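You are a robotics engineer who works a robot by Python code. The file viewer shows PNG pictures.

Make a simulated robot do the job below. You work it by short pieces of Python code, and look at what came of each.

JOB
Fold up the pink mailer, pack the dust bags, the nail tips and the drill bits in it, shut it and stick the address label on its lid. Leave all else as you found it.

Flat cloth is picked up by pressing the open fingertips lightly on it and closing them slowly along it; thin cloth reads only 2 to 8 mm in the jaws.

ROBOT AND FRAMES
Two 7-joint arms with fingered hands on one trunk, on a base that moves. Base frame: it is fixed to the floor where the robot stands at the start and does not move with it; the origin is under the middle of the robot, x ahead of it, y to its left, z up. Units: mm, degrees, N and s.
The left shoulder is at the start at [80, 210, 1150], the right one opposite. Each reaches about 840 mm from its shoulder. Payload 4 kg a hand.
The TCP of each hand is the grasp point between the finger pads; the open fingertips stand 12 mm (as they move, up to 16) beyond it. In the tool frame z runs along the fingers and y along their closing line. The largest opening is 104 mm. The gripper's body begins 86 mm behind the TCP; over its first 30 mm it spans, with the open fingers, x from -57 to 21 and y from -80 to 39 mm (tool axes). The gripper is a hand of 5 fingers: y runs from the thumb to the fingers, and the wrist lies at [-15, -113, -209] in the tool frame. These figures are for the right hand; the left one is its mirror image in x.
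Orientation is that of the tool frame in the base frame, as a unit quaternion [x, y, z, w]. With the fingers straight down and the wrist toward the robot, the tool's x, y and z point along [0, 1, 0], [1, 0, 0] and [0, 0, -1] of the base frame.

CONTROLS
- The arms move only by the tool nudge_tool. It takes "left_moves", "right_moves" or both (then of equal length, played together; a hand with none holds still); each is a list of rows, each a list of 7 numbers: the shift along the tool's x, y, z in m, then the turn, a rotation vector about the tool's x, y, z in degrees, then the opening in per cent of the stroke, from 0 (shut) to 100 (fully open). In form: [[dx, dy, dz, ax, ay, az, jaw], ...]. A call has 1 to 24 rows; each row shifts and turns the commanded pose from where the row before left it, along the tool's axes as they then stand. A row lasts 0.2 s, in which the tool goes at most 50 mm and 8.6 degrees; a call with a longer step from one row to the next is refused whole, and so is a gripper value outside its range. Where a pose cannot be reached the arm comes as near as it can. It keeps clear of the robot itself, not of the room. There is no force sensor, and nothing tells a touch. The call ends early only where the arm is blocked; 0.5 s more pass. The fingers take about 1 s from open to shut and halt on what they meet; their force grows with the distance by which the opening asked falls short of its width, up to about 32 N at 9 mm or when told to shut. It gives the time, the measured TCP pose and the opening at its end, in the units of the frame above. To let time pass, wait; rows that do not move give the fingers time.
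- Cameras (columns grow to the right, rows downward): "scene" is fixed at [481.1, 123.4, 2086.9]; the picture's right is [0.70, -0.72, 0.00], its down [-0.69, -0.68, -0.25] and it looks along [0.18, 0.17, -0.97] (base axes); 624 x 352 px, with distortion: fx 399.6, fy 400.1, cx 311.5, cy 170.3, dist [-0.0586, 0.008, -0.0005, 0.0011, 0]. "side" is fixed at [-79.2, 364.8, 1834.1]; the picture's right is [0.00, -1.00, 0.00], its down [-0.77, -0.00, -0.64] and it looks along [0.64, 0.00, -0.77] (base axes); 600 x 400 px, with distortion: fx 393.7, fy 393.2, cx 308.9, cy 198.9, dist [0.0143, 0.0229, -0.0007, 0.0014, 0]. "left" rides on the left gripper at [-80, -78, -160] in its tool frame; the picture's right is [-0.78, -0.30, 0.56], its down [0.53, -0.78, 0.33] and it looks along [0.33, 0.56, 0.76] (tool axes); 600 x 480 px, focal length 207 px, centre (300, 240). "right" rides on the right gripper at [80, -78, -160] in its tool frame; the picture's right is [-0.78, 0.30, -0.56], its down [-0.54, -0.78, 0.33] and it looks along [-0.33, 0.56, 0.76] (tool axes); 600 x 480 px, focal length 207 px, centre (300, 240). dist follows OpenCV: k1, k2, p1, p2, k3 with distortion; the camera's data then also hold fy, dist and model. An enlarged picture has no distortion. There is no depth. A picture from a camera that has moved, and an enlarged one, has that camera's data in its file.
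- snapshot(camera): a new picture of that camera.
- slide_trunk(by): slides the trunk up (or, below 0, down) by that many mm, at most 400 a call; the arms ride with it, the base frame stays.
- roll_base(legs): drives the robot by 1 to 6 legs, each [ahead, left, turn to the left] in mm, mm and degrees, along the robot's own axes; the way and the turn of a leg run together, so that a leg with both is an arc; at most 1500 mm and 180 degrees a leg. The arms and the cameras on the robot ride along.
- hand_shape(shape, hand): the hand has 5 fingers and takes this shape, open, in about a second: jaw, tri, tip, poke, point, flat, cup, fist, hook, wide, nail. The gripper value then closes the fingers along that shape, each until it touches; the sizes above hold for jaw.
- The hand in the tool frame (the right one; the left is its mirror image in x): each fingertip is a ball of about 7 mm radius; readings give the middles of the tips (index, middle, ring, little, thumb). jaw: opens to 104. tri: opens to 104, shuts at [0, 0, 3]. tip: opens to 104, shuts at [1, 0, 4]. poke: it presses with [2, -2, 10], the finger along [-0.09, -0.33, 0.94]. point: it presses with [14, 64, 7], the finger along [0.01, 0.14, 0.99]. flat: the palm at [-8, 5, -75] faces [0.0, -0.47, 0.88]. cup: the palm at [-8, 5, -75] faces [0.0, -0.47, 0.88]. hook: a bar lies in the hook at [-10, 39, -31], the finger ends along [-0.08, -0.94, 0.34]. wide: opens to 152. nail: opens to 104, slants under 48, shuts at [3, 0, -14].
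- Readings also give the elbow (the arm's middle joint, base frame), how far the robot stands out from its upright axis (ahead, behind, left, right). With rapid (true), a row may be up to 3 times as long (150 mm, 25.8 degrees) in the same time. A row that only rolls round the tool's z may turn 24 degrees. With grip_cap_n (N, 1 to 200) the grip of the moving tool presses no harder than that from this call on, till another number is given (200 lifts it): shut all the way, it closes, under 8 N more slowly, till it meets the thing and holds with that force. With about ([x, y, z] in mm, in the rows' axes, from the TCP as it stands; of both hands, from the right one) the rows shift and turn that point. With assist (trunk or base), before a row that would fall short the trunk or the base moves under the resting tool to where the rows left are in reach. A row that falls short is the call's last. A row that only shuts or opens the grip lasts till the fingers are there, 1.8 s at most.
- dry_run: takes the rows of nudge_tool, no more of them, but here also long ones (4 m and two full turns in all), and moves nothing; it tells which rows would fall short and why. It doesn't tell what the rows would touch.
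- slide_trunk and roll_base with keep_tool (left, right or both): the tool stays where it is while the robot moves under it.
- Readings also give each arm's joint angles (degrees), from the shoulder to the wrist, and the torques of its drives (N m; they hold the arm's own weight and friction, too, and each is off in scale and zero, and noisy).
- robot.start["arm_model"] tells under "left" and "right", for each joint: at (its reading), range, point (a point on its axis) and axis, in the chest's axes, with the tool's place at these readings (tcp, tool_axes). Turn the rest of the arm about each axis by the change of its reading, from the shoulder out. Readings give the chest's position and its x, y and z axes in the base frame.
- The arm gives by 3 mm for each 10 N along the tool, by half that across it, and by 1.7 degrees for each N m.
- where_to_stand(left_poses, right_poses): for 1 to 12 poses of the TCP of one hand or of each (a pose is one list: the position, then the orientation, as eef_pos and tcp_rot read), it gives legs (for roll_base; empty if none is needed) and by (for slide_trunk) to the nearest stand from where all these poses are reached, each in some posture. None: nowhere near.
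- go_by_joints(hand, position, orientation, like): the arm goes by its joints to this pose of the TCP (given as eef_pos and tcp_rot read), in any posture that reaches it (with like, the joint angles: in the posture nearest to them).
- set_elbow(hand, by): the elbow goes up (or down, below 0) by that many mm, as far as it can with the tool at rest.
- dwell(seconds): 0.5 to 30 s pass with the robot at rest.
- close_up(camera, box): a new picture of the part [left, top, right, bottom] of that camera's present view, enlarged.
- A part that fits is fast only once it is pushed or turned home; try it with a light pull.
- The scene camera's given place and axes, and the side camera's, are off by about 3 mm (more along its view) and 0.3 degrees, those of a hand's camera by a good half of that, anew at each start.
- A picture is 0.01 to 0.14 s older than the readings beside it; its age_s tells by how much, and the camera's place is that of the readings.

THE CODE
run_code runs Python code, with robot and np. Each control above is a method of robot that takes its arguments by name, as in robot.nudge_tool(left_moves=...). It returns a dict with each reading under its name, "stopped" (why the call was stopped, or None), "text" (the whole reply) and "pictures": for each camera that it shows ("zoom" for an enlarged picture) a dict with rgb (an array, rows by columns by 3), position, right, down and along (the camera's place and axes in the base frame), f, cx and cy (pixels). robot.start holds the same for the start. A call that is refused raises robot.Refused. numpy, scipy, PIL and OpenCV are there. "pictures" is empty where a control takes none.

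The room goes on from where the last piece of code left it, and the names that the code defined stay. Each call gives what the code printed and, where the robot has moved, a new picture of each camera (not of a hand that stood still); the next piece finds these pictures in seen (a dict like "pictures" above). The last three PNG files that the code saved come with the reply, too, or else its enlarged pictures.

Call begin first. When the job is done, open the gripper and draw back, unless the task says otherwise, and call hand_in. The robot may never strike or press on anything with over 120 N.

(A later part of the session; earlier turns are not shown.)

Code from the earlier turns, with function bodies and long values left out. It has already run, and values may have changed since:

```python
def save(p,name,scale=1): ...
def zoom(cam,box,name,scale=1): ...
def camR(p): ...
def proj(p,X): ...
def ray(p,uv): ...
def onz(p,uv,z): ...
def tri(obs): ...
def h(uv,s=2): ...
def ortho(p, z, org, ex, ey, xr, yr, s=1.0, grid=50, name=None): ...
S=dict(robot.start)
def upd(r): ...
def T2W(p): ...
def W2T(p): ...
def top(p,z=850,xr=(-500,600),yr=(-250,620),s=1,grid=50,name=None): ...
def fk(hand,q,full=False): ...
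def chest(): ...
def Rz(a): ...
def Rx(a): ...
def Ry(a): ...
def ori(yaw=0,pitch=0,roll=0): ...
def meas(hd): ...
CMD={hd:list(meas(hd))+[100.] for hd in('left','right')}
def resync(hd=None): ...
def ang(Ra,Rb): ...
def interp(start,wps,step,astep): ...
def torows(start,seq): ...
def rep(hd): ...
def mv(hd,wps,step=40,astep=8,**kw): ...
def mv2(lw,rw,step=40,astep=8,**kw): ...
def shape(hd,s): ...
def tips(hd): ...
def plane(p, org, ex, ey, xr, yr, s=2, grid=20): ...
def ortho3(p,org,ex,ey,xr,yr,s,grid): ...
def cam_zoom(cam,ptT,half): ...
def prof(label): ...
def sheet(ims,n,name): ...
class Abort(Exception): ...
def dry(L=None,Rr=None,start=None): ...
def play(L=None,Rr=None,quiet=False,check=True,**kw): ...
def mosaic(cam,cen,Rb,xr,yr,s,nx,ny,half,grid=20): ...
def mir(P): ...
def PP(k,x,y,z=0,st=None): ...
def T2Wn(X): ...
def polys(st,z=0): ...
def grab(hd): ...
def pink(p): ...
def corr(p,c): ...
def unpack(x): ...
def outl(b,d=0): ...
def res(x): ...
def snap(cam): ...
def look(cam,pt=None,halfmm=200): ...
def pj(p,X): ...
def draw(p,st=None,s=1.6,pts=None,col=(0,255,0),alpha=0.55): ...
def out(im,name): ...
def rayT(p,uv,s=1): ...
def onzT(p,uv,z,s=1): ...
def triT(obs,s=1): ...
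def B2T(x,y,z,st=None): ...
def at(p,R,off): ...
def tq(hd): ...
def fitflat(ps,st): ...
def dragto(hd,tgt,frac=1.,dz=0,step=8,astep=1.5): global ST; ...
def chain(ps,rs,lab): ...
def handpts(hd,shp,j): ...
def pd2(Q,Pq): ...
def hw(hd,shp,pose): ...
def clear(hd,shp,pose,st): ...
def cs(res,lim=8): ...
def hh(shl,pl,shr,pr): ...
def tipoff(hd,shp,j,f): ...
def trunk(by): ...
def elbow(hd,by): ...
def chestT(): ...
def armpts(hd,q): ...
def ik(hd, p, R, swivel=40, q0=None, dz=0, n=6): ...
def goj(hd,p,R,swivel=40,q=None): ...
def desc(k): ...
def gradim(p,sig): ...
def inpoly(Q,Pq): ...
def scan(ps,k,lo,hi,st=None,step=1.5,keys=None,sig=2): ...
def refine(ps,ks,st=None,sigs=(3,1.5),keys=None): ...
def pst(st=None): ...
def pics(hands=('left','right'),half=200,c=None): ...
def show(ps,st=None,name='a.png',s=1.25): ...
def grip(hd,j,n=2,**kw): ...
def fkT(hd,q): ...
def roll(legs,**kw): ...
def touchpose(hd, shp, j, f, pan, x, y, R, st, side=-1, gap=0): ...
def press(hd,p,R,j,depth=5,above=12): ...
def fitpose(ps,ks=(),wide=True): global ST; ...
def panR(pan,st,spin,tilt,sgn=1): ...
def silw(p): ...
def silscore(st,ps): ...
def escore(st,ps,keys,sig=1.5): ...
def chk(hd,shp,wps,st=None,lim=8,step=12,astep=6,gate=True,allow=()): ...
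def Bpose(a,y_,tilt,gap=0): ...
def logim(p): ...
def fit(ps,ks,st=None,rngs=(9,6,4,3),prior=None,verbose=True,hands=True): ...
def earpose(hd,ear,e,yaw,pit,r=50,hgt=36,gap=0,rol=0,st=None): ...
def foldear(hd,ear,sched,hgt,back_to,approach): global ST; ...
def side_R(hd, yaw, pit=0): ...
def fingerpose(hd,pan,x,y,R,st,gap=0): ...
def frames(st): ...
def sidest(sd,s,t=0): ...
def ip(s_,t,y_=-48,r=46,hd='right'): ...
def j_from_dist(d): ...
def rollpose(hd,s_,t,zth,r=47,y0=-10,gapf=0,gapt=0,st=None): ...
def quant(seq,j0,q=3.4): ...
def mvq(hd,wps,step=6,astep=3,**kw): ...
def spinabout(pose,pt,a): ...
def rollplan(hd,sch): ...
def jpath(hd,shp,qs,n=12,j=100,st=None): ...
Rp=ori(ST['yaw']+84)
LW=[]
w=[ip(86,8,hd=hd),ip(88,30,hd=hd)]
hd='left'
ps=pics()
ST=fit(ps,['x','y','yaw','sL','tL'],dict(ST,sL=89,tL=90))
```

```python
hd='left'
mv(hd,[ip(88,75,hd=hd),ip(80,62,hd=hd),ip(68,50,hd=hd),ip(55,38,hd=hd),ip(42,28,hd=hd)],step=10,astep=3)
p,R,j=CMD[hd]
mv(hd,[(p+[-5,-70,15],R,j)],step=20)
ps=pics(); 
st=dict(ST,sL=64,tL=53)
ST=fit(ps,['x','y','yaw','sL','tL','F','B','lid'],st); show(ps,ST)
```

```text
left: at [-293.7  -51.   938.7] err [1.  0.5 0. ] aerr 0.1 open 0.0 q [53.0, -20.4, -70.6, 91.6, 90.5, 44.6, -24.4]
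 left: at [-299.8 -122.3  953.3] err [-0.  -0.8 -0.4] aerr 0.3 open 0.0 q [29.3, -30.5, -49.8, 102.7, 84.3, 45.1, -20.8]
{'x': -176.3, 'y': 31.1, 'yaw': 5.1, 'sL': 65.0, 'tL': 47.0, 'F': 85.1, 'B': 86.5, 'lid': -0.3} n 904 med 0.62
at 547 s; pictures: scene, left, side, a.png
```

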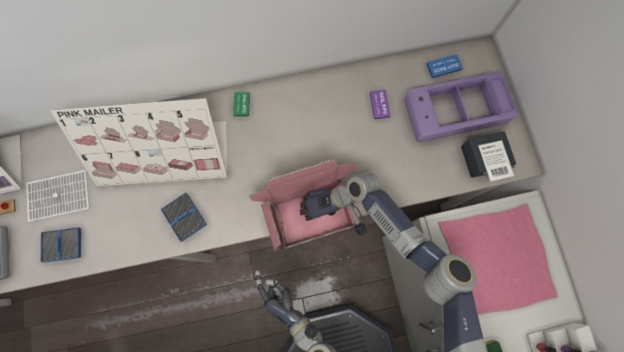

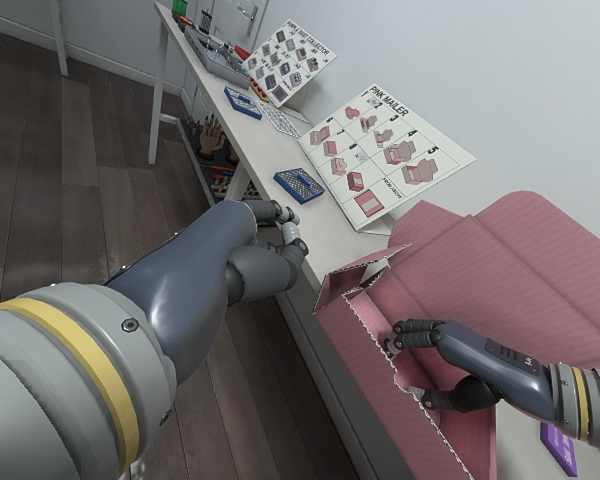

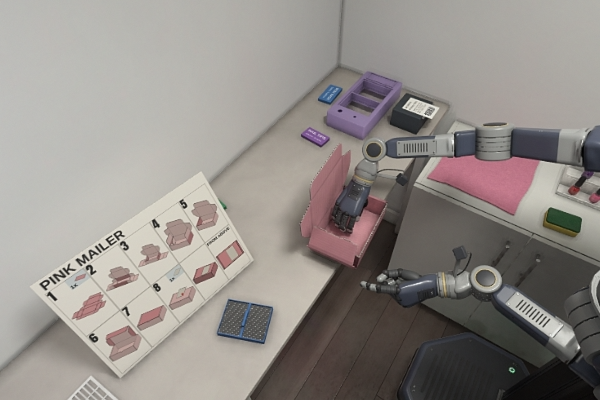

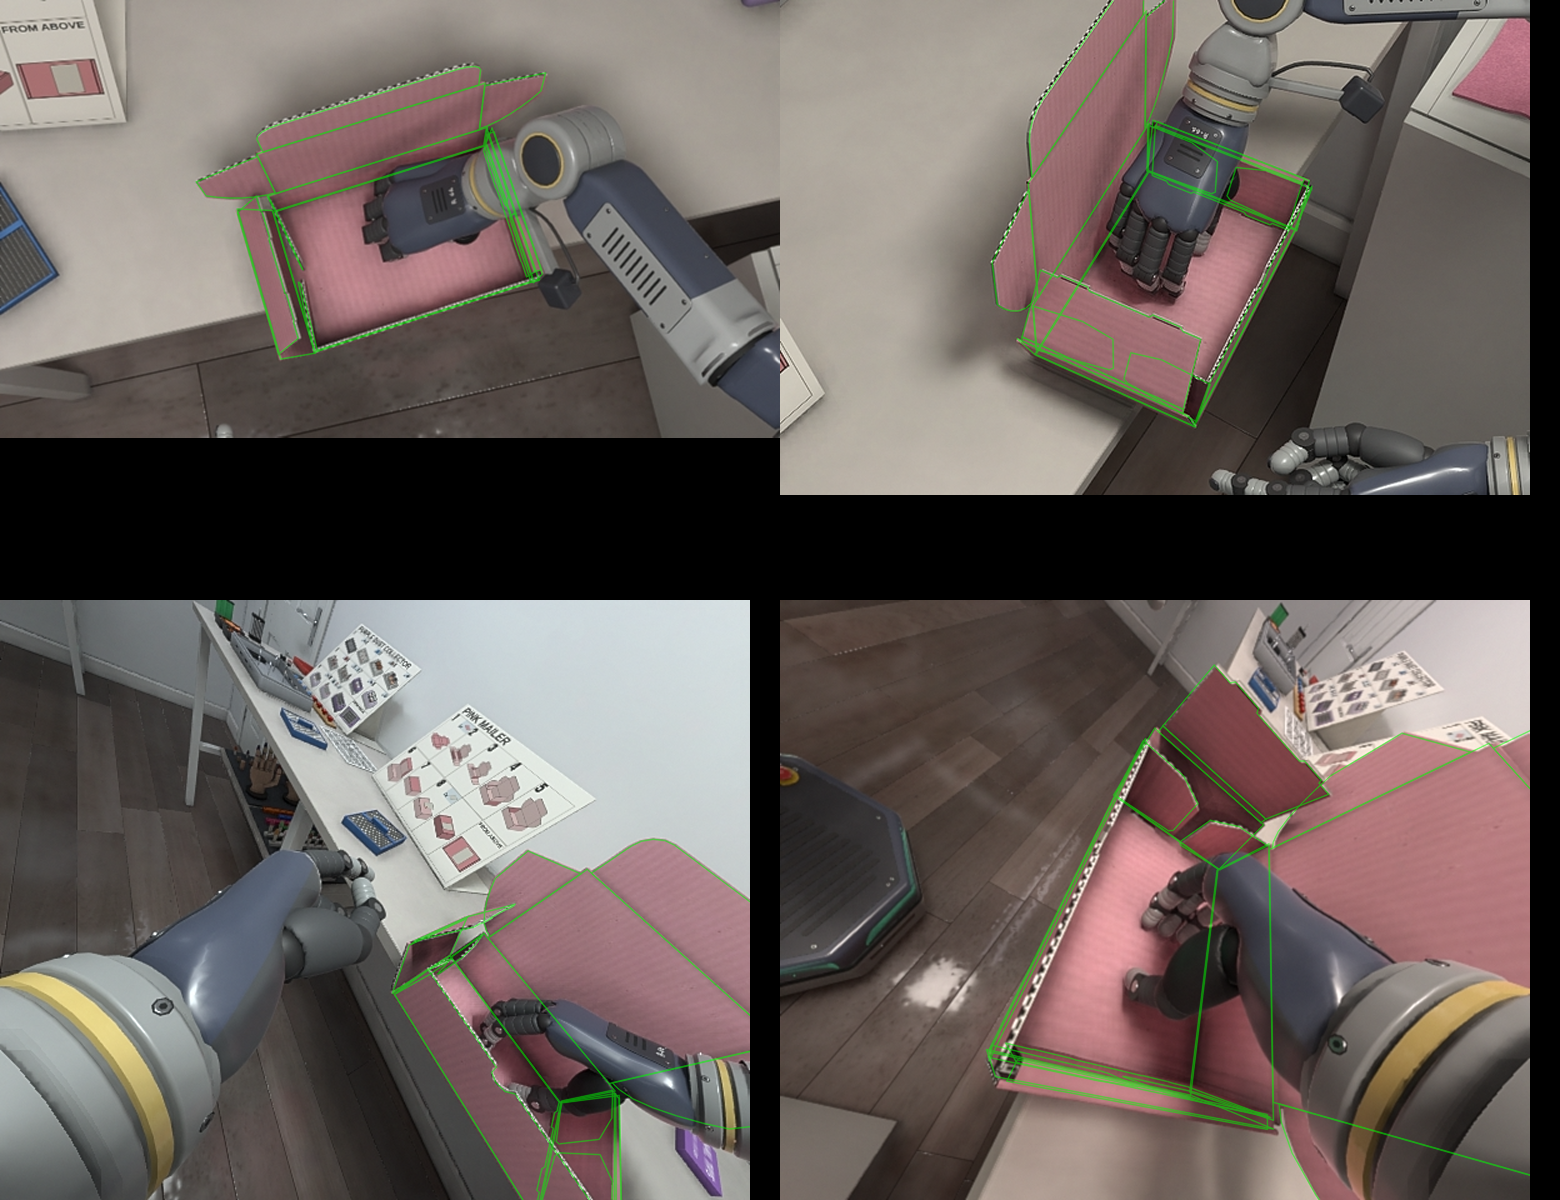

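```python
hd='left'
sch=[(65,47,72,12,36,20),(65,47,72,2,36,20),(76,56,66,1,26,16),(88,66,56,0,10,10),(90,80,52,0,2,4),(90,95,48,0,0,0),(90,110,44,0,0,0),(90,125,39,0,0,0),(90,140,33,0,0,0),(90,155,26,0,0,0),(90,168,21,0,0,0)]
RP=rollplan(hd,sch)
for pose in RP[::2]:
    print(pose[0].round(), 'wrist',(pose[0]+pose[1]@[15,-113,-209]).round(), hh('jaw',pose,'jaw',(B2T(44,-2,874.5),Rp,38)))
    for sw in (50,):
        q,e,s=ik(hd,pose[0],pose[1],sw,q0=[50,50,-80,70,85,-60,-50]); print('   ',q.round(),round(e,1),round(s),armpts(hd,q)[1].round())
        q,e,s=ik(hd,pose[0]-[0,80,0],pose[1],sw,q0=[50,50,-80,70,85,-60,-50]); print('  fw',q.round(),round(e,1),round(s),(armpts(hd,q)[1]+[0,80,0]).round())
```

```text
65 47 59 64  hands 114 index/middle
65 47 52 66 iL:2(index-) hands 104 index/middle
76 56 43 64 iL:1(index-) hands 75 index/index
88 66 36 57 iL:-0(index-) hands 44 index/index
90 80 30 51 iL:-0(index-) sL:3(thumb-) hands 29 middle/middle
90 95 23 48 iL:-0(index-) sL:0(thumb-) eFL:6(thumb-) hands 19 middle/middle
90 110 15 45 iL:-0(index-) sL:0(thumb-) eFL:6(thumb-) hands 13 middle/middle
90 125 9 41 iL:-0(index-) sL:0(thumb-) eFL:6(thumb-) hands 11 middle/middle
90 140 4 34 iL:-0(index-) sL:0(thumb-) eFL:6(thumb-) hands 11 middle/middle
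90 155 2 25 iL:-0(index-) sL:-0(thumb-) eFL:5(thumb-) hands 13 middle/middle
90 168 2 16 sL:-0(thumb-) iL:0(index-) eBL:4(ring+) eFL:5(thumb-) hands 18 middle/middle
[-335.   -1.  945.] wrist [-556.  -89.  955.] hands 130 index/middle
    [  49.   40.  -68.   43.  145.  -74. -116.] 0.0 50 [-545. -371. 1057.]
  fw [  74.   34.  -87.   64.  140.  -71. -113.] 0.0 50 [-557. -377. 1041.]
[-304.    1.  948.] wrist [-519.  -66. 1025.] hands 91 index/middle
    [ 48.  44. -70.  57. 126. -63. -98.] 0.0 50 [-556. -361. 1070.]
  fw [ 71.  38. -87.  77. 121. -60. -94.] 0.0 50 [-572. -361. 1054.]
[-265.   11.  934.] wrist [-468.   -6. 1058.] hands 44 middle/middle
    [ 32.  51. -63.  47. 114. -70. -92.] 0.0 50 [-528. -299. 1095.]
  fw [ 51.  43. -76.  71. 109. -65. -85.] 0.0 50 [-561. -292. 1068.]
[-262.   13.  918.] wrist [-427.   14. 1089.] hands 28 middle/middle
    [ 26.  54. -61.  46.  98. -71. -84.] 0.0 50 [-511. -274. 1109.]
  fw [ 43.  46. -73.  72.  93. -69. -73.] 0.0 50 [-551. -260. 1079.]
[-266.   13.  900.] wrist [-395.   17. 1100.] hands 26 middle/middle
    [ 22.  55. -60.  48.  86. -72. -76.] 0.0 50 [-500. -265. 1112.]
  fw [ 39.  47. -72.  73.  81. -70. -65.] 0.0 50 [-542. -246. 1082.]
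[-275.   12.  887.] wrist [-395.   17. 1092.] hands 33 middle/middle
    [ 22.  55. -60.  46.  83. -71. -76.] 0.0 50 [-498. -266. 1110.]
  fw [ 39.  46. -72.  72.  78. -71. -65.] 0.0 50 [-540. -247. 1080.]
at 547 s; pictures: none, as the robot has not moved
```

```python
hd='left'
qa,e,s=ik(hd,[-420,-130,1020],side_R(hd,0,15),20,q0=S['left_joint angles']); print(qa.round(),e,s)
qb,e,s=ik(hd,[-400,-80,1030],RP[0][1],55,q0=[49,40,-68,43,145,-74,-116]); print(qb.round(),e,s)
jpath(hd,'jaw',[qa,qb])
jpath(hd,'jaw',[qb])
```

```text
[-81. -23.  33. 113. 114.  94. -12.] 2.4208189114935415e-05 19.9953741563481
[  80.   44.  -84.   71.  144.  -74. -102.] 2.6087571044886667e-13 55.00000000000002
   [-374. -163.  935.] [[-418.0, -636.0, 1034.0], [-278.0, -371.0, 1003.0]]
   [-423. -152.  971.] [[-491.0, -588.0, 1028.0], [-304.0, -353.0, 1019.0]]
   [-420. -130. 1020.] [[-519.0, -514.0, 1021.0], [-289.0, -325.0, 1060.0]]
   [-204.  -22. 1013.] [[-404.0, -500.0, 991.0], [-245.0, -253.0, 1056.0]]
   [-186.   38. 1141.] [[-448.0, -400.0, 1007.0], [-348.0, -127.0, 1081.0]]
   [-400.  -80. 1030.] [[-598.0, -465.0, 1073.0], [-622.0, -167.0, 1039.0]]
clear iL:-2(ring-) pL:12(little-) sL:16(little+) tuck:19(little+) eFL:31(ring-) F:33(ring+) lid:38(little+)
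   [-225.   -4.  998.] [[-375.0, -521.0, 993.0], [-301.0, -230.0, 1011.0]]
   [-259.    1. 1019.] [[-482.0, -456.0, 1005.0], [-436.0, -159.0, 1014.0]]
   [-400.  -80. 1030.] [[-598.0, -465.0, 1073.0], [-622.0, -167.0, 1039.0]]
clear iL:-6(ring-) pL:17(little-) sL:22(little-) lid:30(ring+) dL:32(little+) tuck:36(ring+) eFL:38(ring-)
at 547 s; pictures: none, as the robot has not moved
```

```python
hd='left'
for qm in ([70,20,-85,100,110,60,-25],[75,45,-85,90,110,0,-50],[60,10,-70,105,100,50,-20]):
    p,R=fkT(hd,qm); print(p.round(),armpts(hd,qm).round().tolist())
jpath(hd,'jaw',[[60,10,-70,105,100,60,-20],[75,45,-85,90,110,0,-50],qb])
```

```text
[-524.    7. 1114.] [[-391.0, -481.0, 1291.0], [-493.0, -466.0, 1009.0], [-395.0, -192.0, 1085.0]]
[-461.   71. 1096.] [[-391.0, -481.0, 1291.0], [-601.0, -447.0, 1078.0], [-529.0, -157.0, 1111.0]]
[-492.   -3. 1166.] [[-391.0, -481.0, 1291.0], [-440.0, -475.0, 994.0], [-377.0, -203.0, 1107.0]]
   [-373.  -62. 1024.] [[-341.0, -567.0, 1007.0], [-271.0, -277.0, 1047.0]]
   [-451.  -31. 1093.] [[-382.0, -512.0, 992.0], [-321.0, -230.0, 1078.0]]
   [-526.  -24. 1156.] [[-440.0, -475.0, 994.0], [-377.0, -203.0, 1107.0]]
   [-488.   39. 1171.] [[-496.0, -454.0, 1010.0], [-418.0, -180.0, 1105.0]]
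   [-459.   71. 1148.] [[-551.0, -445.0, 1039.0], [-469.0, -163.0, 1106.0]]
   [-461.   71. 1096.] [[-601.0, -447.0, 1078.0], [-529.0, -157.0, 1111.0]]
   [-430.   37. 1031.] [[-600.0, -453.0, 1076.0], [-560.0, -155.0, 1087.0]]
   [-405.  -18. 1012.] [[-599.0, -459.0, 1075.0], [-591.0, -159.0, 1063.0]]
   [-400.  -80. 1030.] [[-598.0, -465.0, 1073.0], [-622.0, -167.0, 1039.0]]
clear iL:36(thumb-)
at 547 s; pictures: none, as the robot has not moved
```

```python
hd='left'
for q in ([60,10,-70,105,100,60,-20],[75,45,-85,90,110,0,-50]):
    goj(hd,*fkT(hd,q),q=q)
shape(hd,'jaw')
goj(hd,*fkT(hd,qb),q=qb)
mv('right',[(B2T(25,-2,884),Rp,38)],step=6)
press('right',B2T(40,-4,874.5),Rp,38,7,above=9)
ps=pics(); ST=fit(ps,['x','y','yaw','sL','tL']); show(ps,ST)
```

```text
left: at [-527.5  -24.2 1156.1] err [-1.1 -0.1 -0.3] aerr 0.3 open 0.0 q [55.5, 7.1, -63.6, 106.0, 98.3, 57.3, -21.1]
elbow [-427.8 -475.8  990.4]
 left: at [-460.4   71.5 1094.1] err [ 0.9 -0.6 -0.6] aerr 0.2 open 0.0 q [75.6, 46.5, -87.1, 90.8, 104.8, 1.7, -43.2]
elbow [-608.3 -442.2 1084. ]
left jaw [[-6.5, 57.8, 1.7], [11.1, 51.3, 5.0], [28.6, 52.8, 2.2], [42.5, 47.7, -15.0], [-1.1, -55.9, 3.3]]
 left: at [-402.3  -78.1 1029.8] err [-1.3  0.9  0.4] aerr 0.3 open 95.9 q [79.5, 39.9, -78.5, 72.3, 137.3, -75.9, -98.4]
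elbow [-581.3 -464.5 1055.2]
 right: at [-151.4   30.3  884.9] err [-0.2 -1.   0.9] aerr 0.3 open 37.8 q [11.7, 63.4, -73.5, 36.1, 98.1, -65.6, -77.7]
 right: at [-137.1   30.2  875.1] err [-1.  -0.5  7.6] aerr 0.4 open 38.4 q [12.5, 62.2, -72.4, 34.4, 97.8, -66.1, -80.6]
dtorque [-0.3 -3.9 -2.3 -2.4 -1.   0.4 -0.1] [871.3 872.7 875.1 887.3 871.4]
{'x': -176.1, 'y': 31.2, 'yaw': 5.1, 'sL': 65.0, 'tL': 46.6} n 962 med 0.64
at 560 s; pictures: scene, right, left, side, a.png
```

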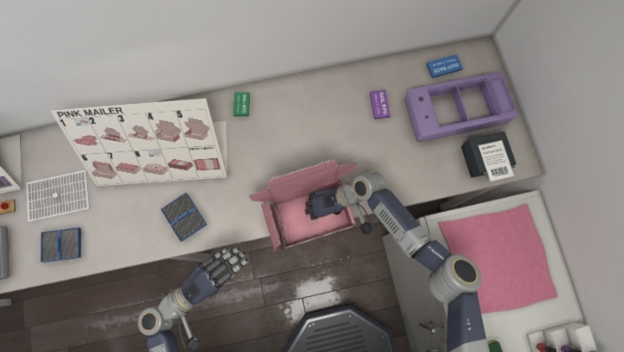

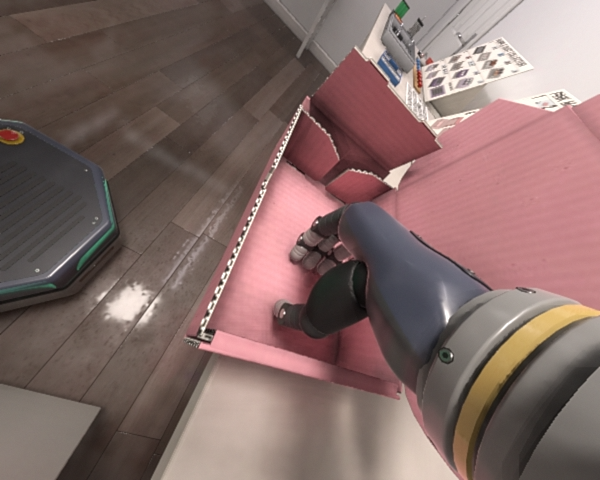

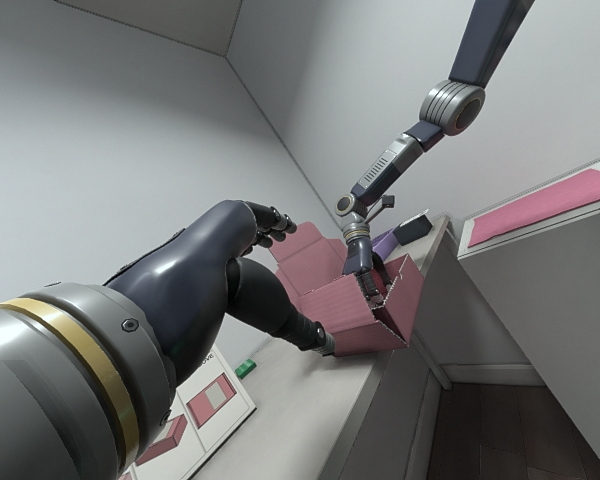

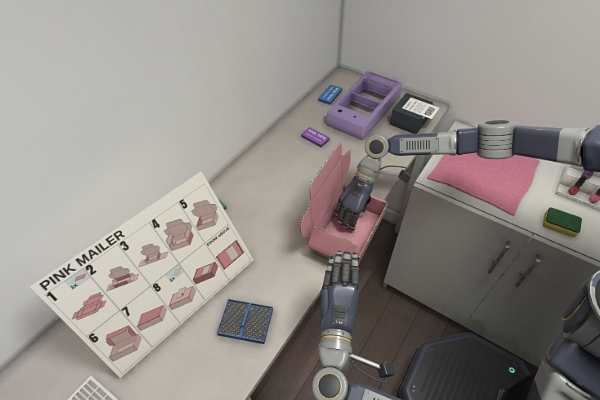

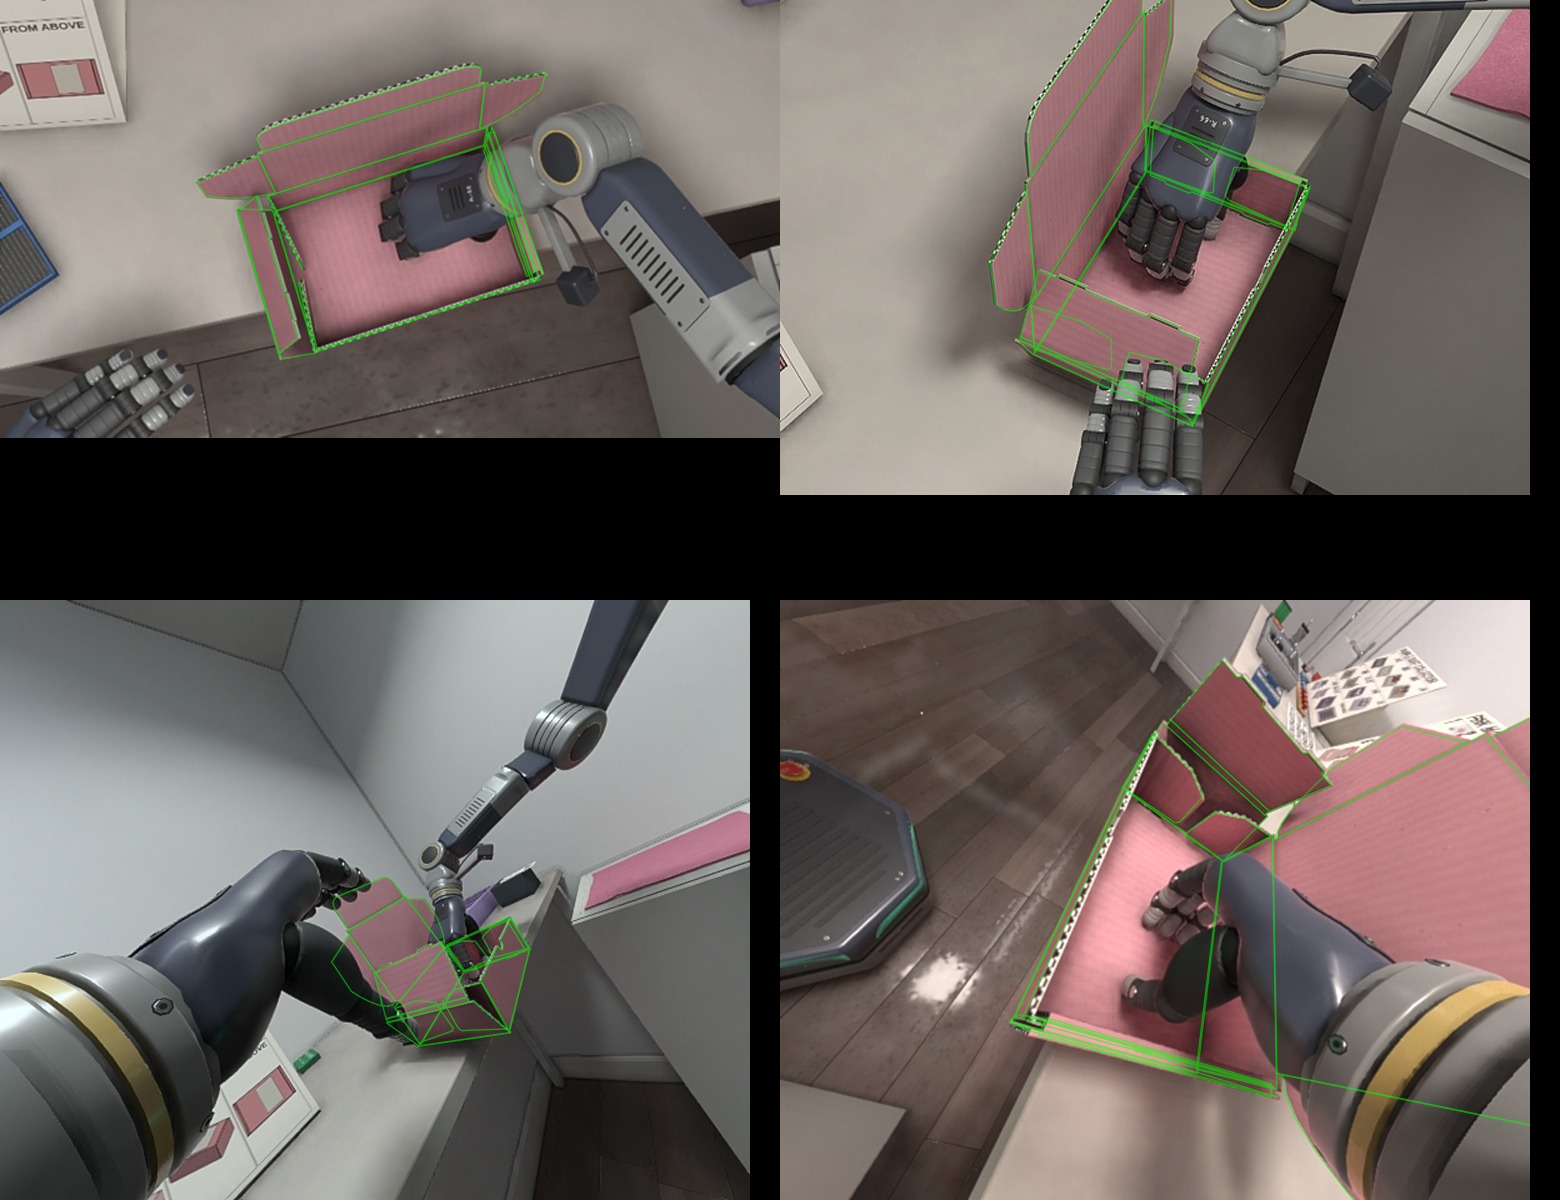

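```python
hd='left'
RP=rollplan(hd,sch)
a=(RP[0][0]+[-25,-8,15],RP[0][1],RP[0][2])
w=[a,RP[0]]
chk(hd,'jaw',w,lim=15)
mv(hd,w,step=20)
mvq(hd,RP[1:6])
ps=pics(); ST=fit(ps,['x','y','yaw','sL','tL'],dict(ST,sL=90,tL=95)); show(ps,ST)
```

```text
65 47 59 64  hands 127 index/middle
65 47 52 66 iL:2(index-) hands 117 index/middle
76 56 43 64 iL:1(index-) hands 88 index/middle
88 66 36 57 iL:-0(index-) hands 58 index/index
90 80 30 51 iL:-0(index-) sL:3(thumb-) hands 42 middle/middle
90 95 23 48 iL:-0(index-) sL:0(thumb-) eFL:6(thumb-) hands 31 middle/middle
90 110 15 45 iL:-0(index-) sL:0(thumb-) eFL:6(thumb-) hands 25 middle/middle
90 125 9 41 iL:-0(index-) sL:0(thumb-) eFL:6(thumb-) hands 23 middle/middle
90 140 4 34 iL:-0(index-) sL:0(thumb-) eFL:6(thumb-) hands 23 middle/middle
90 155 2 25 iL:-0(index-) sL:-0(thumb-) eFL:5(thumb-) hands 26 middle/middle
90 168 2 16 sL:-0(thumb-) iL:0(index-) eBL:4(ring+) eFL:5(thumb-) hands 30 middle/middle
left path clear: iL:12(index-)
 left: at [-334.1   -1.2  944.3] err [ 0.4  0.2 -1.2] aerr 0.3 open 68.3 q [48.6, 38.1, -63.7, 45.4, 139.3, -74.5, -113.8]
 left: at [-260.7   14.3  926.7] err [1.1 0.8 0.8] aerr 0.3 open 52.1 q [30.7, 59.4, -78.2, 46.1, 122.4, -65.8, -91.5]
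{'x': -171.7, 'y': 33.2, 'yaw': 4.2, 'sL': 90.7, 'tL': 92.6} n 880 med 0.63
at 569 s; pictures: scene, left, side, a.png
```

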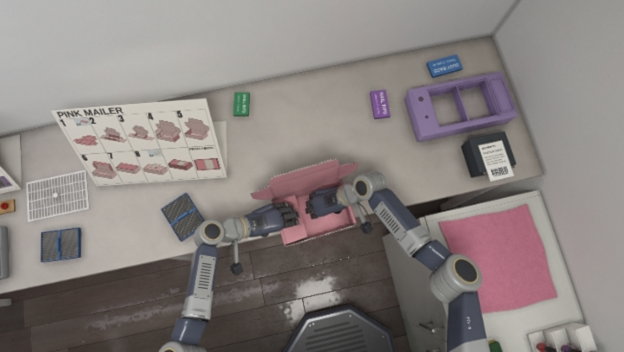

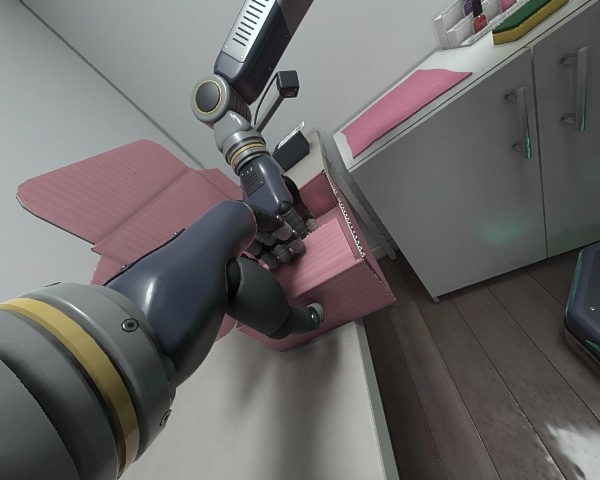

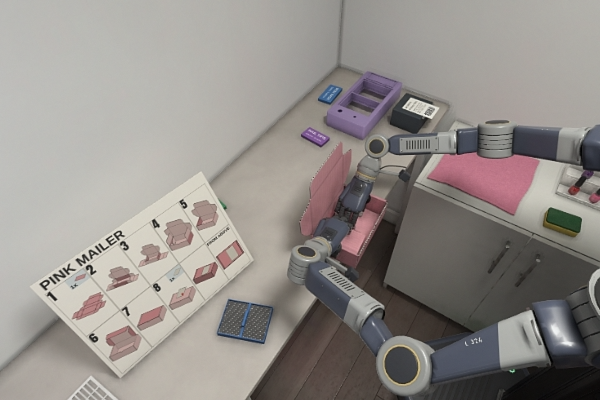

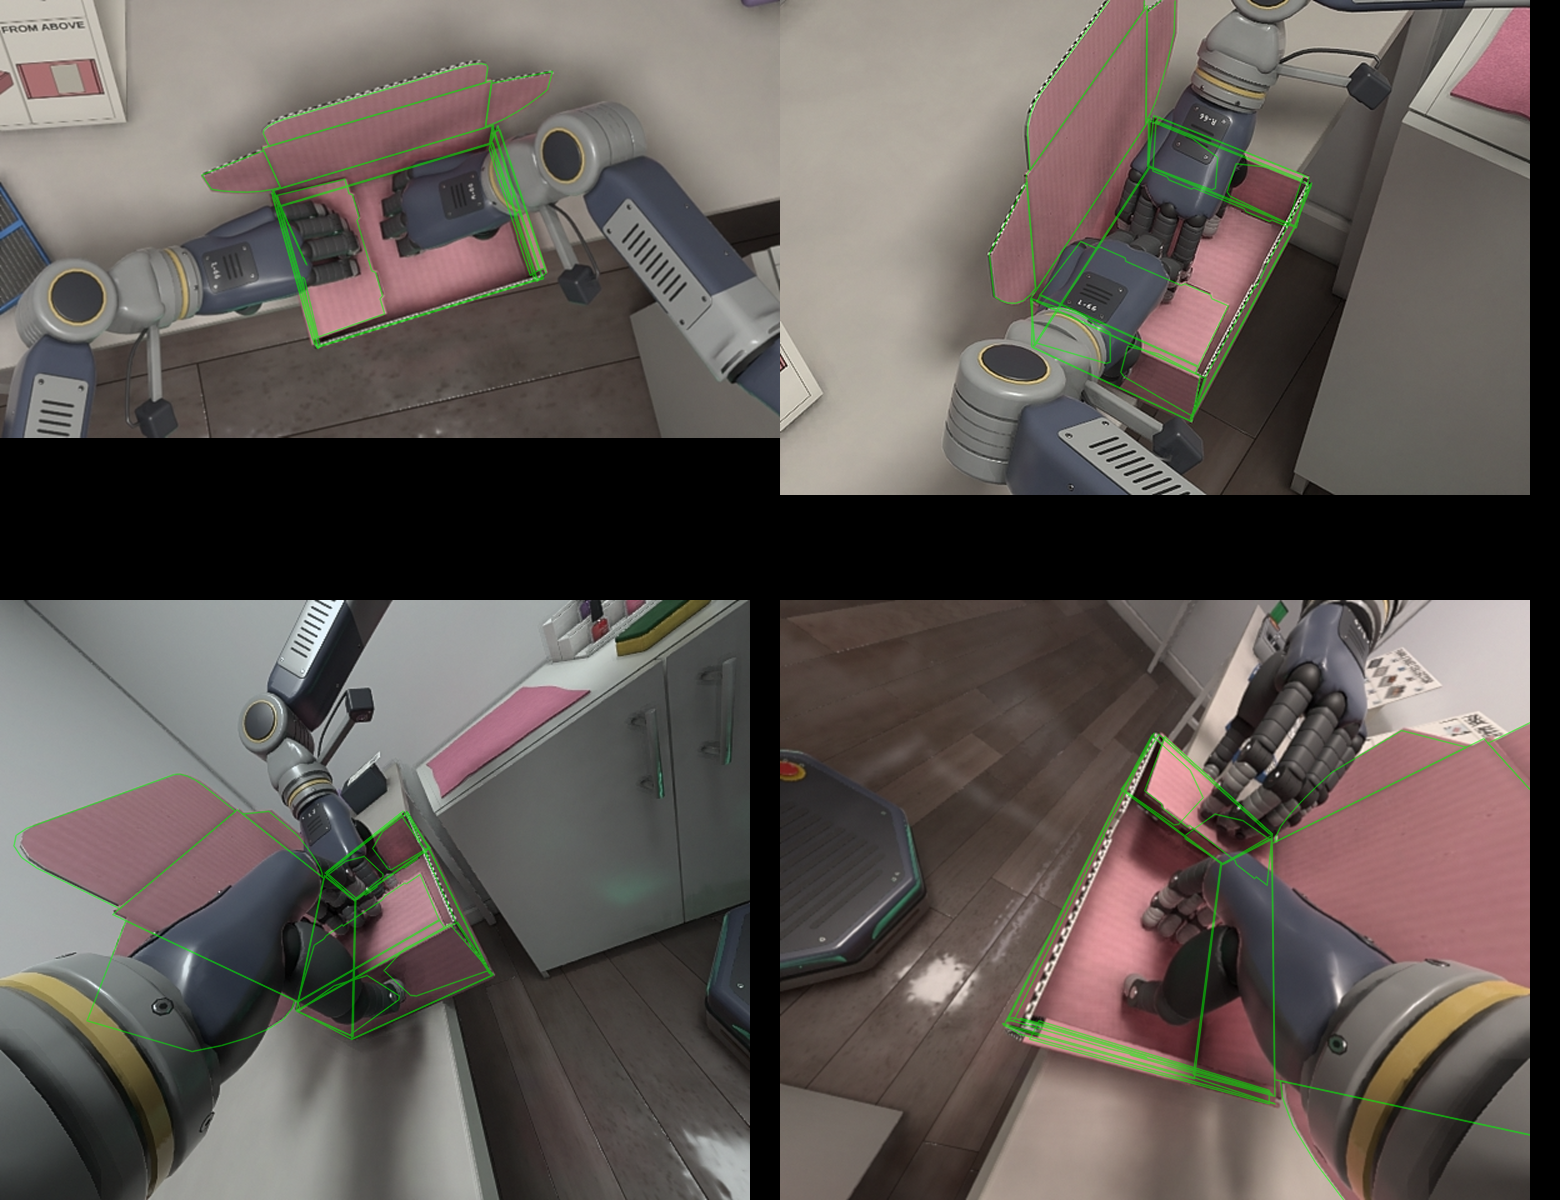

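```python
hd='left'
Rb,tb=frames(ST)['base']
print(((tips(hd)-tb)@Rb).round(1)); print(((tips('right')-tb)@Rb).round(1))
print(cs(clear(hd,'jaw',(*meas(hd),CMD[hd][2]),ST),10))
sch2=[(90,110,44,0,1,0),(90,125,39,0,1,0),(90,140,33,0,1,0),(90,155,26,0,1,0),(90,168,21,0,1,0)]
RP=rollplan(hd,sch2)
mvq(hd,RP[:2])
ps=pics(); ST=fit(ps,['x','y','yaw','sL','tL'],dict(ST,sL=90,tL=123)); show(ps,ST)
Rb,tb=frames(ST)['base']
print(((tips(hd)-tb)@Rb).round(1))
```

```text
[[ -57.9  -17.6   73.6]
 [ -58.9    0.2   74.4]
 [ -60.1   15.2   77.1]
 [ -64.3   30.3   89. ]
 [-119.5  -13.6   47.9]]
[[11.  -7.5  8.5]
 [11.6  9.2 10.4]
 [12.6 24.7 12.8]
 [11.4 40.2 25. ]
 [63.2 -5.5 10.4]]
iL:-1(index-) sL:5(thumb-) eFL:10(thumb-)
90 110 15 46 iL:-0(index-) sL:1(thumb-) eFL:7(thumb-) hands 20 middle/middle
90 125 9 42 iL:-0(index-) sL:1(thumb-) eFL:7(thumb-) hands 18 middle/middle
90 140 4 35 iL:-0(index-) sL:1(thumb-) eFL:7(thumb-) hands 18 middle/middle
90 155 2 26 iL:-0(index-) sL:1(thumb-) eFL:6(thumb-) hands 21 middle/middle
90 168 2 17 iL:0(index-) sL:1(thumb-) eBL:4(ring+) eFL:6(thumb-) hands 26 middle/middle
 left: at [-258.6   17.6  910.6] err [0.6 0.8 1.7] aerr 0.3 open 42.9 q [26.2, 64.6, -84.0, 47.4, 113.8, -62.2, -80.9]
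{'x': -172.2, 'y': 32.6, 'yaw': 4.2, 'sL': 90.4, 'tL': 126.2} n 711 med 0.67
[[ -59.2  -14.2   48.9]
 [ -57.3    2.3   48.4]
 [ -62.4   18.    50.8]
 [ -61.3   34.5   65.3]
 [-115.7   -8.8   40.6]]
at 570 s; pictures: scene, left, side, a.png
```

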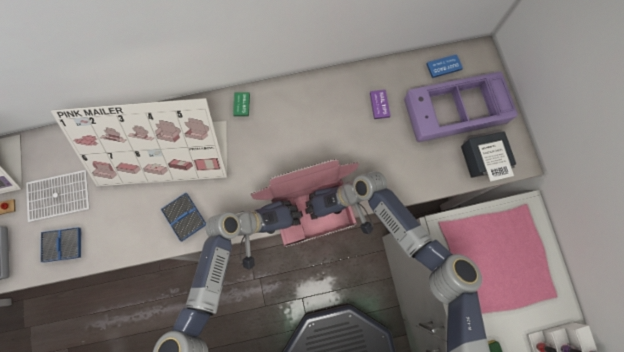

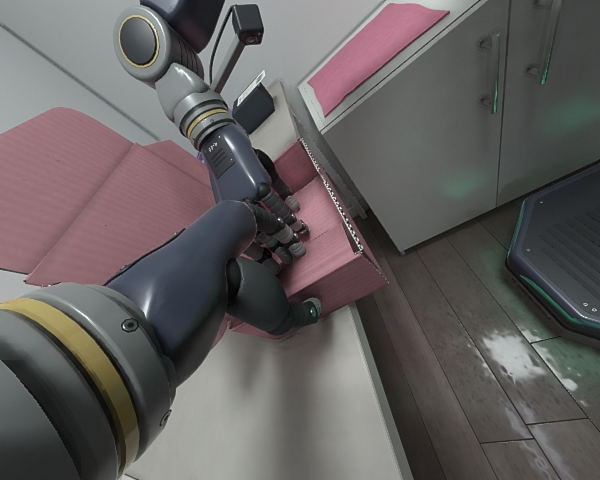

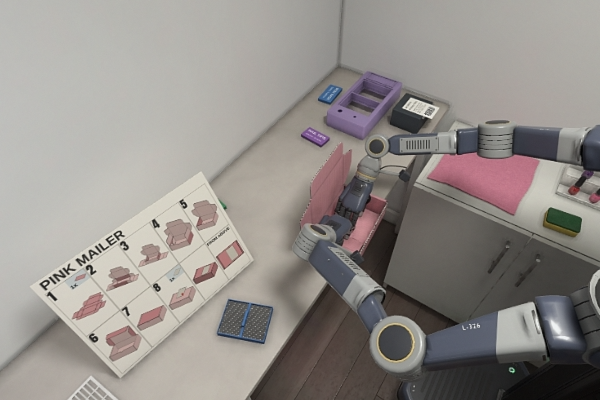

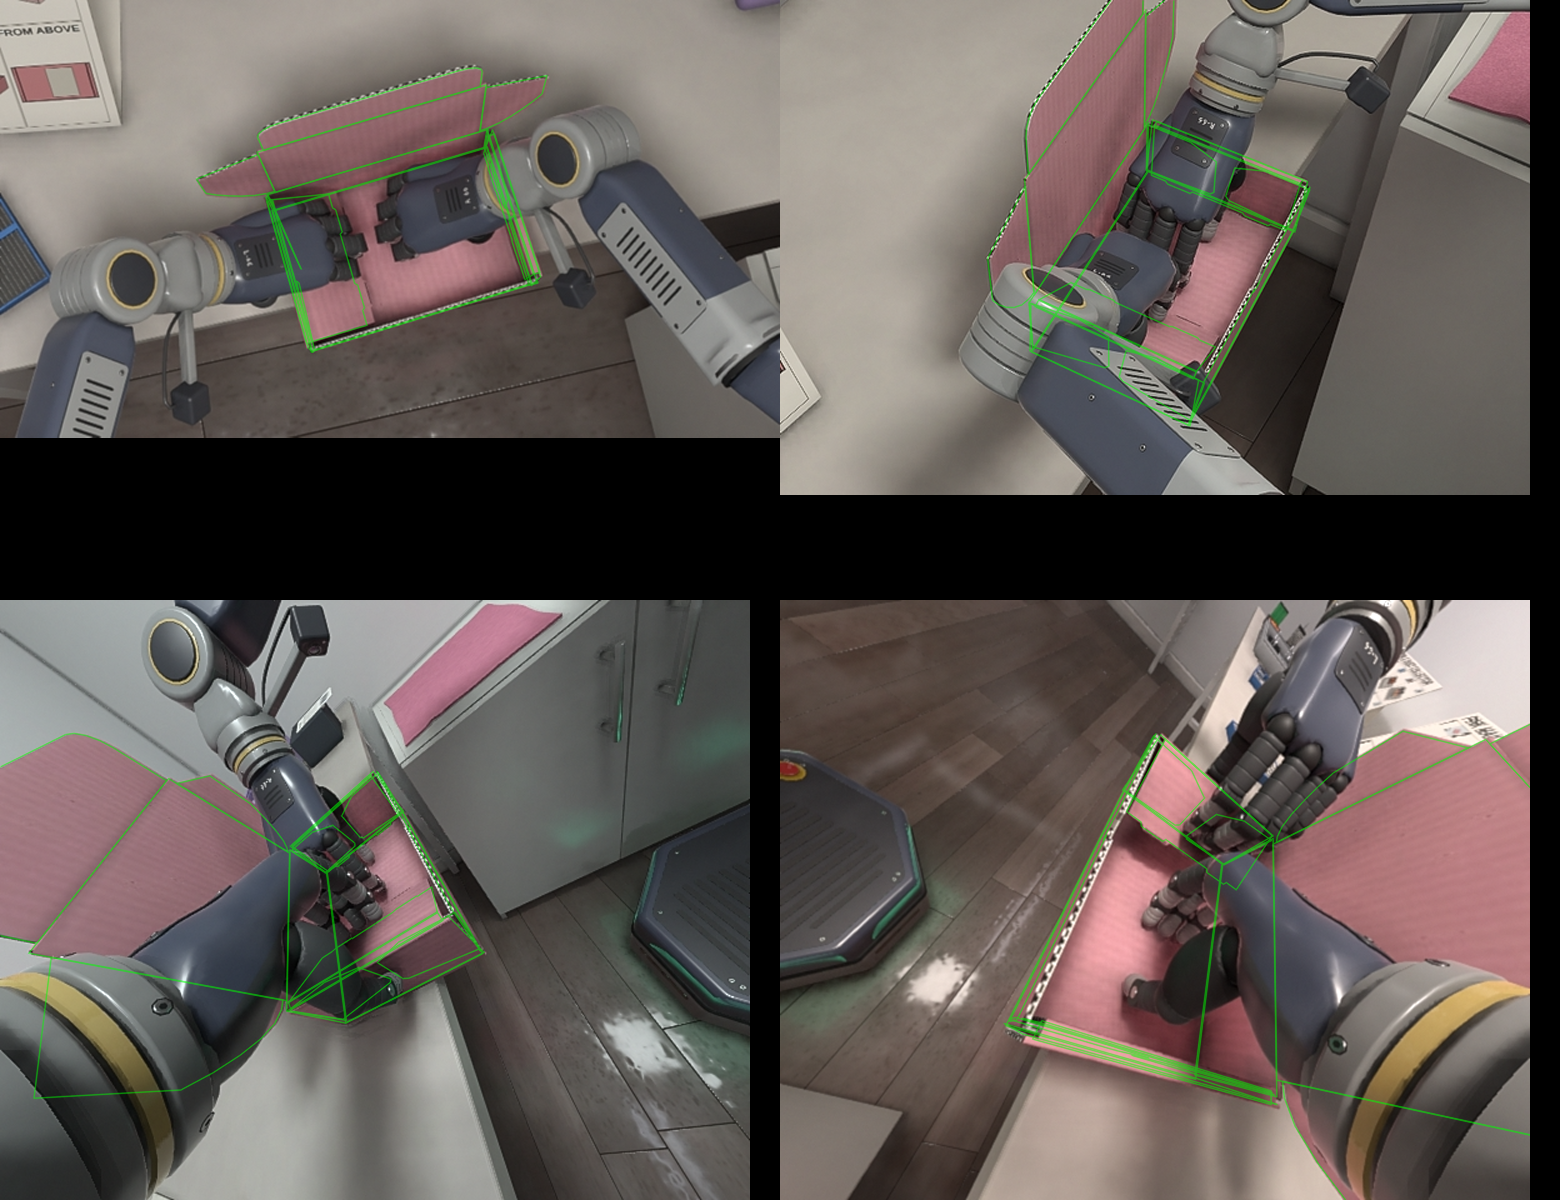

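```python
hd='left'
RP=rollplan(hd,[(90,140,35,0,1,0),(90,155,31,0,1,0)])
mvq(hd,RP)
mv(hd,[(None,None,None,2)],quiet=True)
Rb,tb=frames(ST)['base']
print((CMD[hd][0]-tb)@Rb, CMD[hd][2]); print(((tips(hd)-tb)@Rb).round(1))
ps=pics(); ST['tL']=155; ST=fit(ps,['x','y','yaw']); 
z=look('right',B2T(-95,-10,880),70)
sheet([draw(p,ST,1.25) for p in ps[:3]]+[draw(z,None,1.25)],2,'a.png')
```

```text
90 140 2 35 iL:-0(index-) sL:1(thumb-) eFL:7(thumb-) hands 17 middle/middle
90 155 -5 26 iL:-0(index-) sL:1(thumb-) pL:6(thumb-) eFL:6(thumb-) hands 17 middle/middle
 left: at [-266.3   16.6  897. ] err [0.3 0.9 2.2] aerr 0.3 open 30.7 q [21.9, 69.8, -92.2, 48.1, 107.2, -60.1, -69.9]
[-95.4 -10.   32.2] 26.316902462412756
[[ -74.2  -15.    28.7]
 [ -74.4    2.8   29.6]
 [ -75.3   18.2   32.2]
 [ -74.7   33.2   44.8]
 [-115.1   -9.    32.7]]
{'x': -171.7, 'y': 32.7, 'yaw': 4.1} n 659 med 0.77
at 573 s; pictures: scene, left, side, a.png
```

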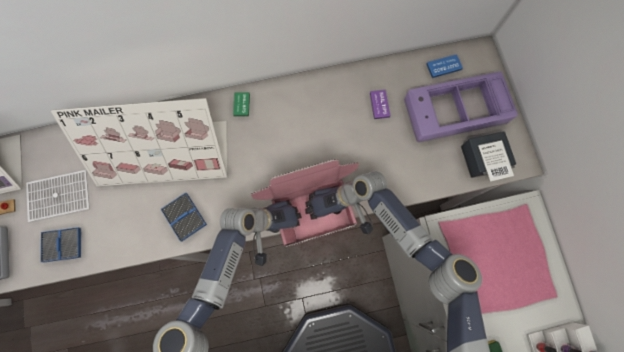

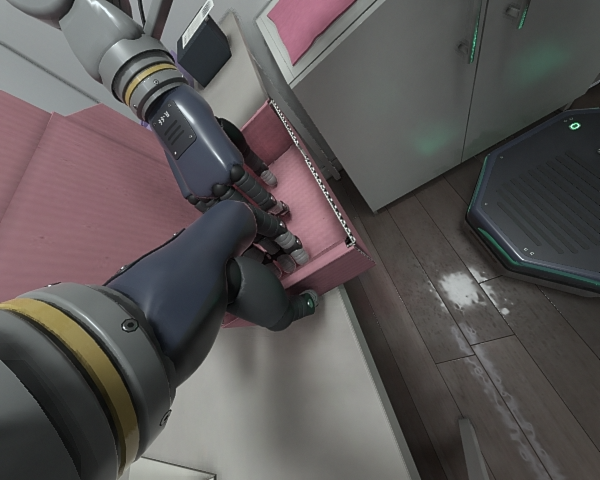

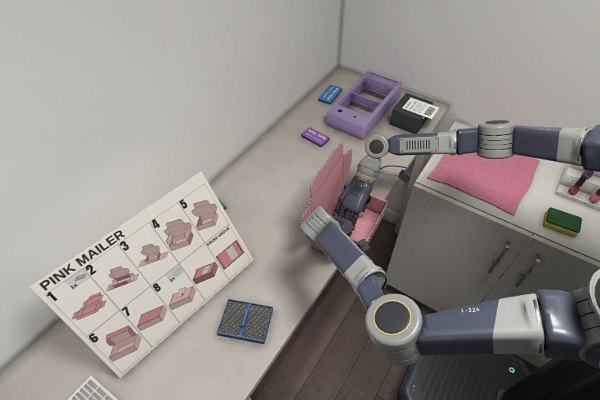

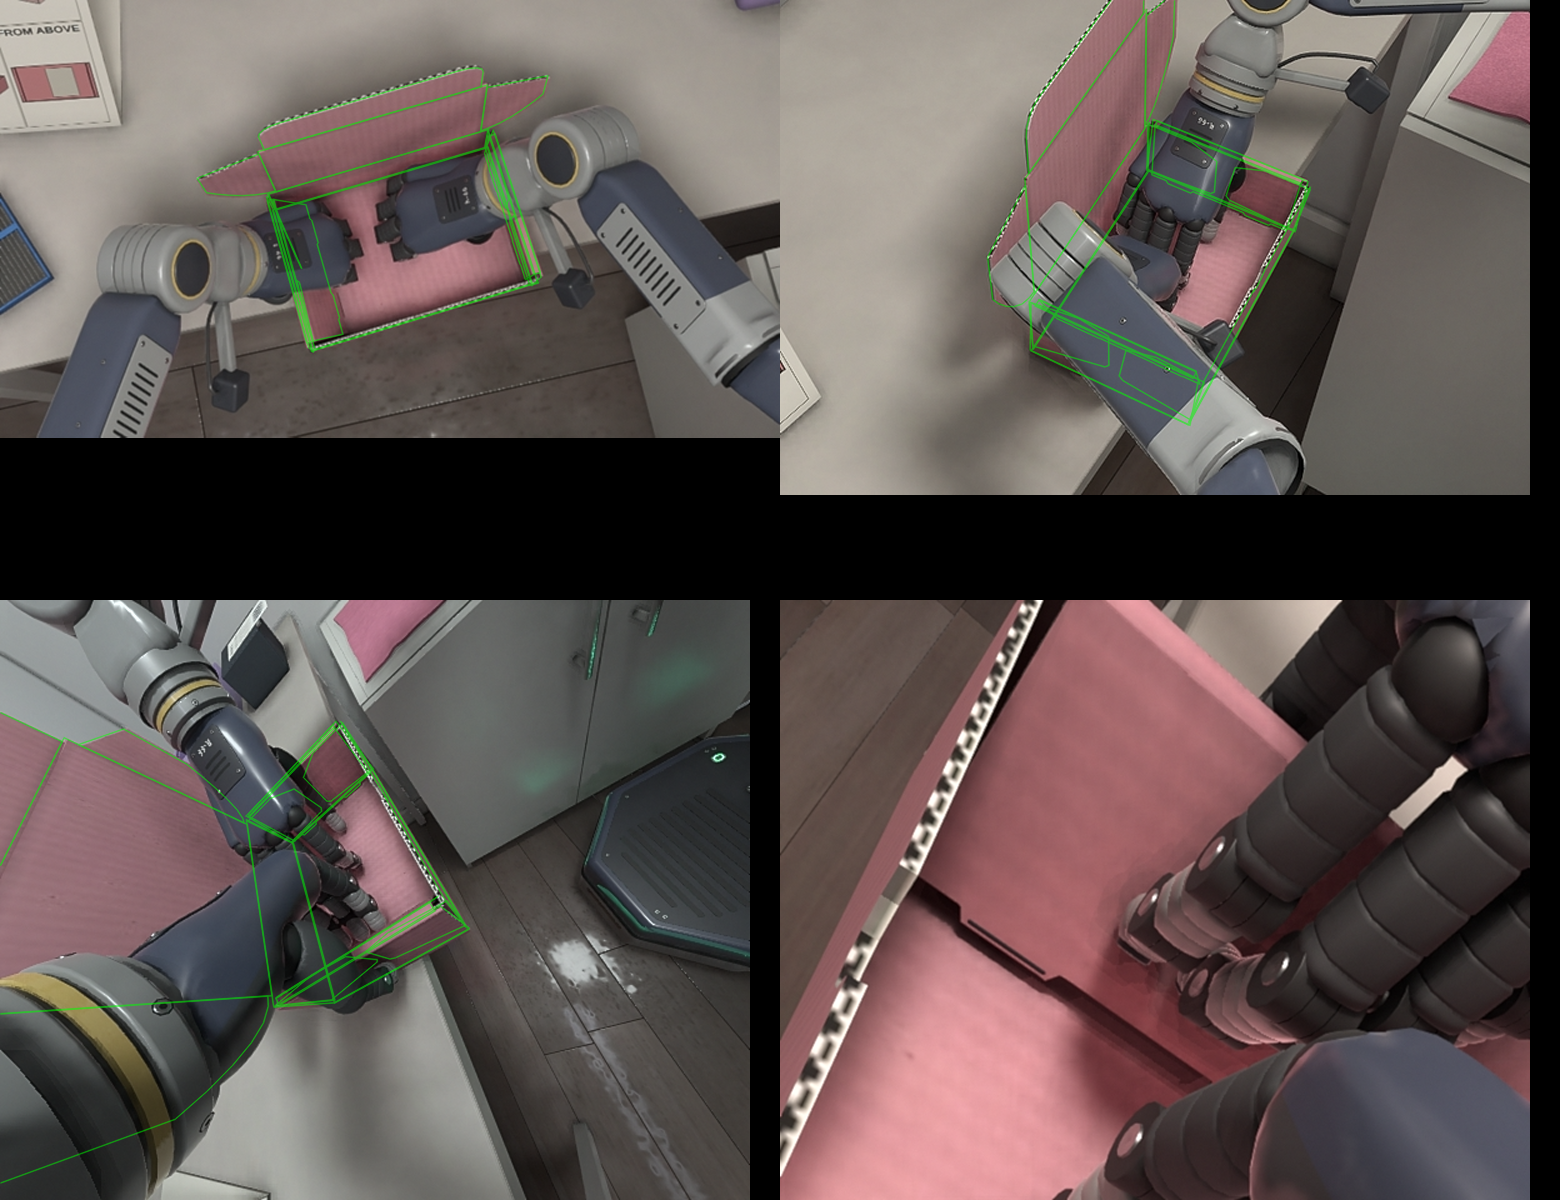

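```python
hd='left'
Rq=lambda pit: ori(ST['yaw']-90,pit)
mvq(hd,[(B2T(-99,-10,893),Rq(0),17)],grip_cap_n=32)
mv(hd,[(B2T(-102,-10,892),Rq(4),0,3)],step=3,astep=2)
grip(hd,0)
mv(hd,[(B2T(-102.5,-10,892),Rq(8),0,3)],step=3,astep=2)
grip(hd,0)
Rb,tb=frames(ST)['base']; print(((tips(hd)-tb)@Rb).round(1))
ps=pics(); ST['tL']=178; ST=fit(ps,['x','y','yaw']); 
z=look('right',B2T(-95,-10,880),70)
sheet([draw(p,ST,1.25) for p in ps[:3]]+[draw(z,None,1.25)],2,'a.png')
```

```text
left: at [-271.8   17.2  894.5] err [-2.1  1.4  1.5] aerr 0.2 open 21.2 q [23.9, 67.4, -89.3, 47.0, 109.5, -61.0, -75.4]
 left: at [-274.2   16.7  892.9] err [-1.5  1.1  0.9] aerr 0.3 open 13.5 q [25.5, 65.4, -87.0, 46.2, 111.4, -61.7, -79.5]
left opening 12.7 [[-5.1, 10.2, 2.2], [10.9, 11.4, 1.9], [27.4, 10.8, -1.8], [43.1, 12.0, -12.2], [0.1, -8.7, -0.4]]
 left: at [-274.    17.3  893.1] err [-0.8  1.8  1.1] aerr 0.4 open 11.7 q [26.3, 64.6, -86.3, 44.7, 115.5, -62.5, -84.1]
left opening 11.7 [[-8.4, 10.2, 3.1], [11.3, 9.9, 1.7], [25.8, 10.6, -1.4], [41.8, 11.9, -11.3], [-0.5, -8.0, 1.2]]
[[ -92.7  -16.6   28.8]
 [ -93.1    3.1   30.2]
 [ -92.7   17.6   33.3]
 [ -92.7   33.6   43.3]
 [-110.9   -8.6   28.3]]
{'x': -168.1, 'y': 32.8, 'yaw': 4.2} n 694 med 0.98
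at 578 s; pictures: scene, left, side, a.png
```

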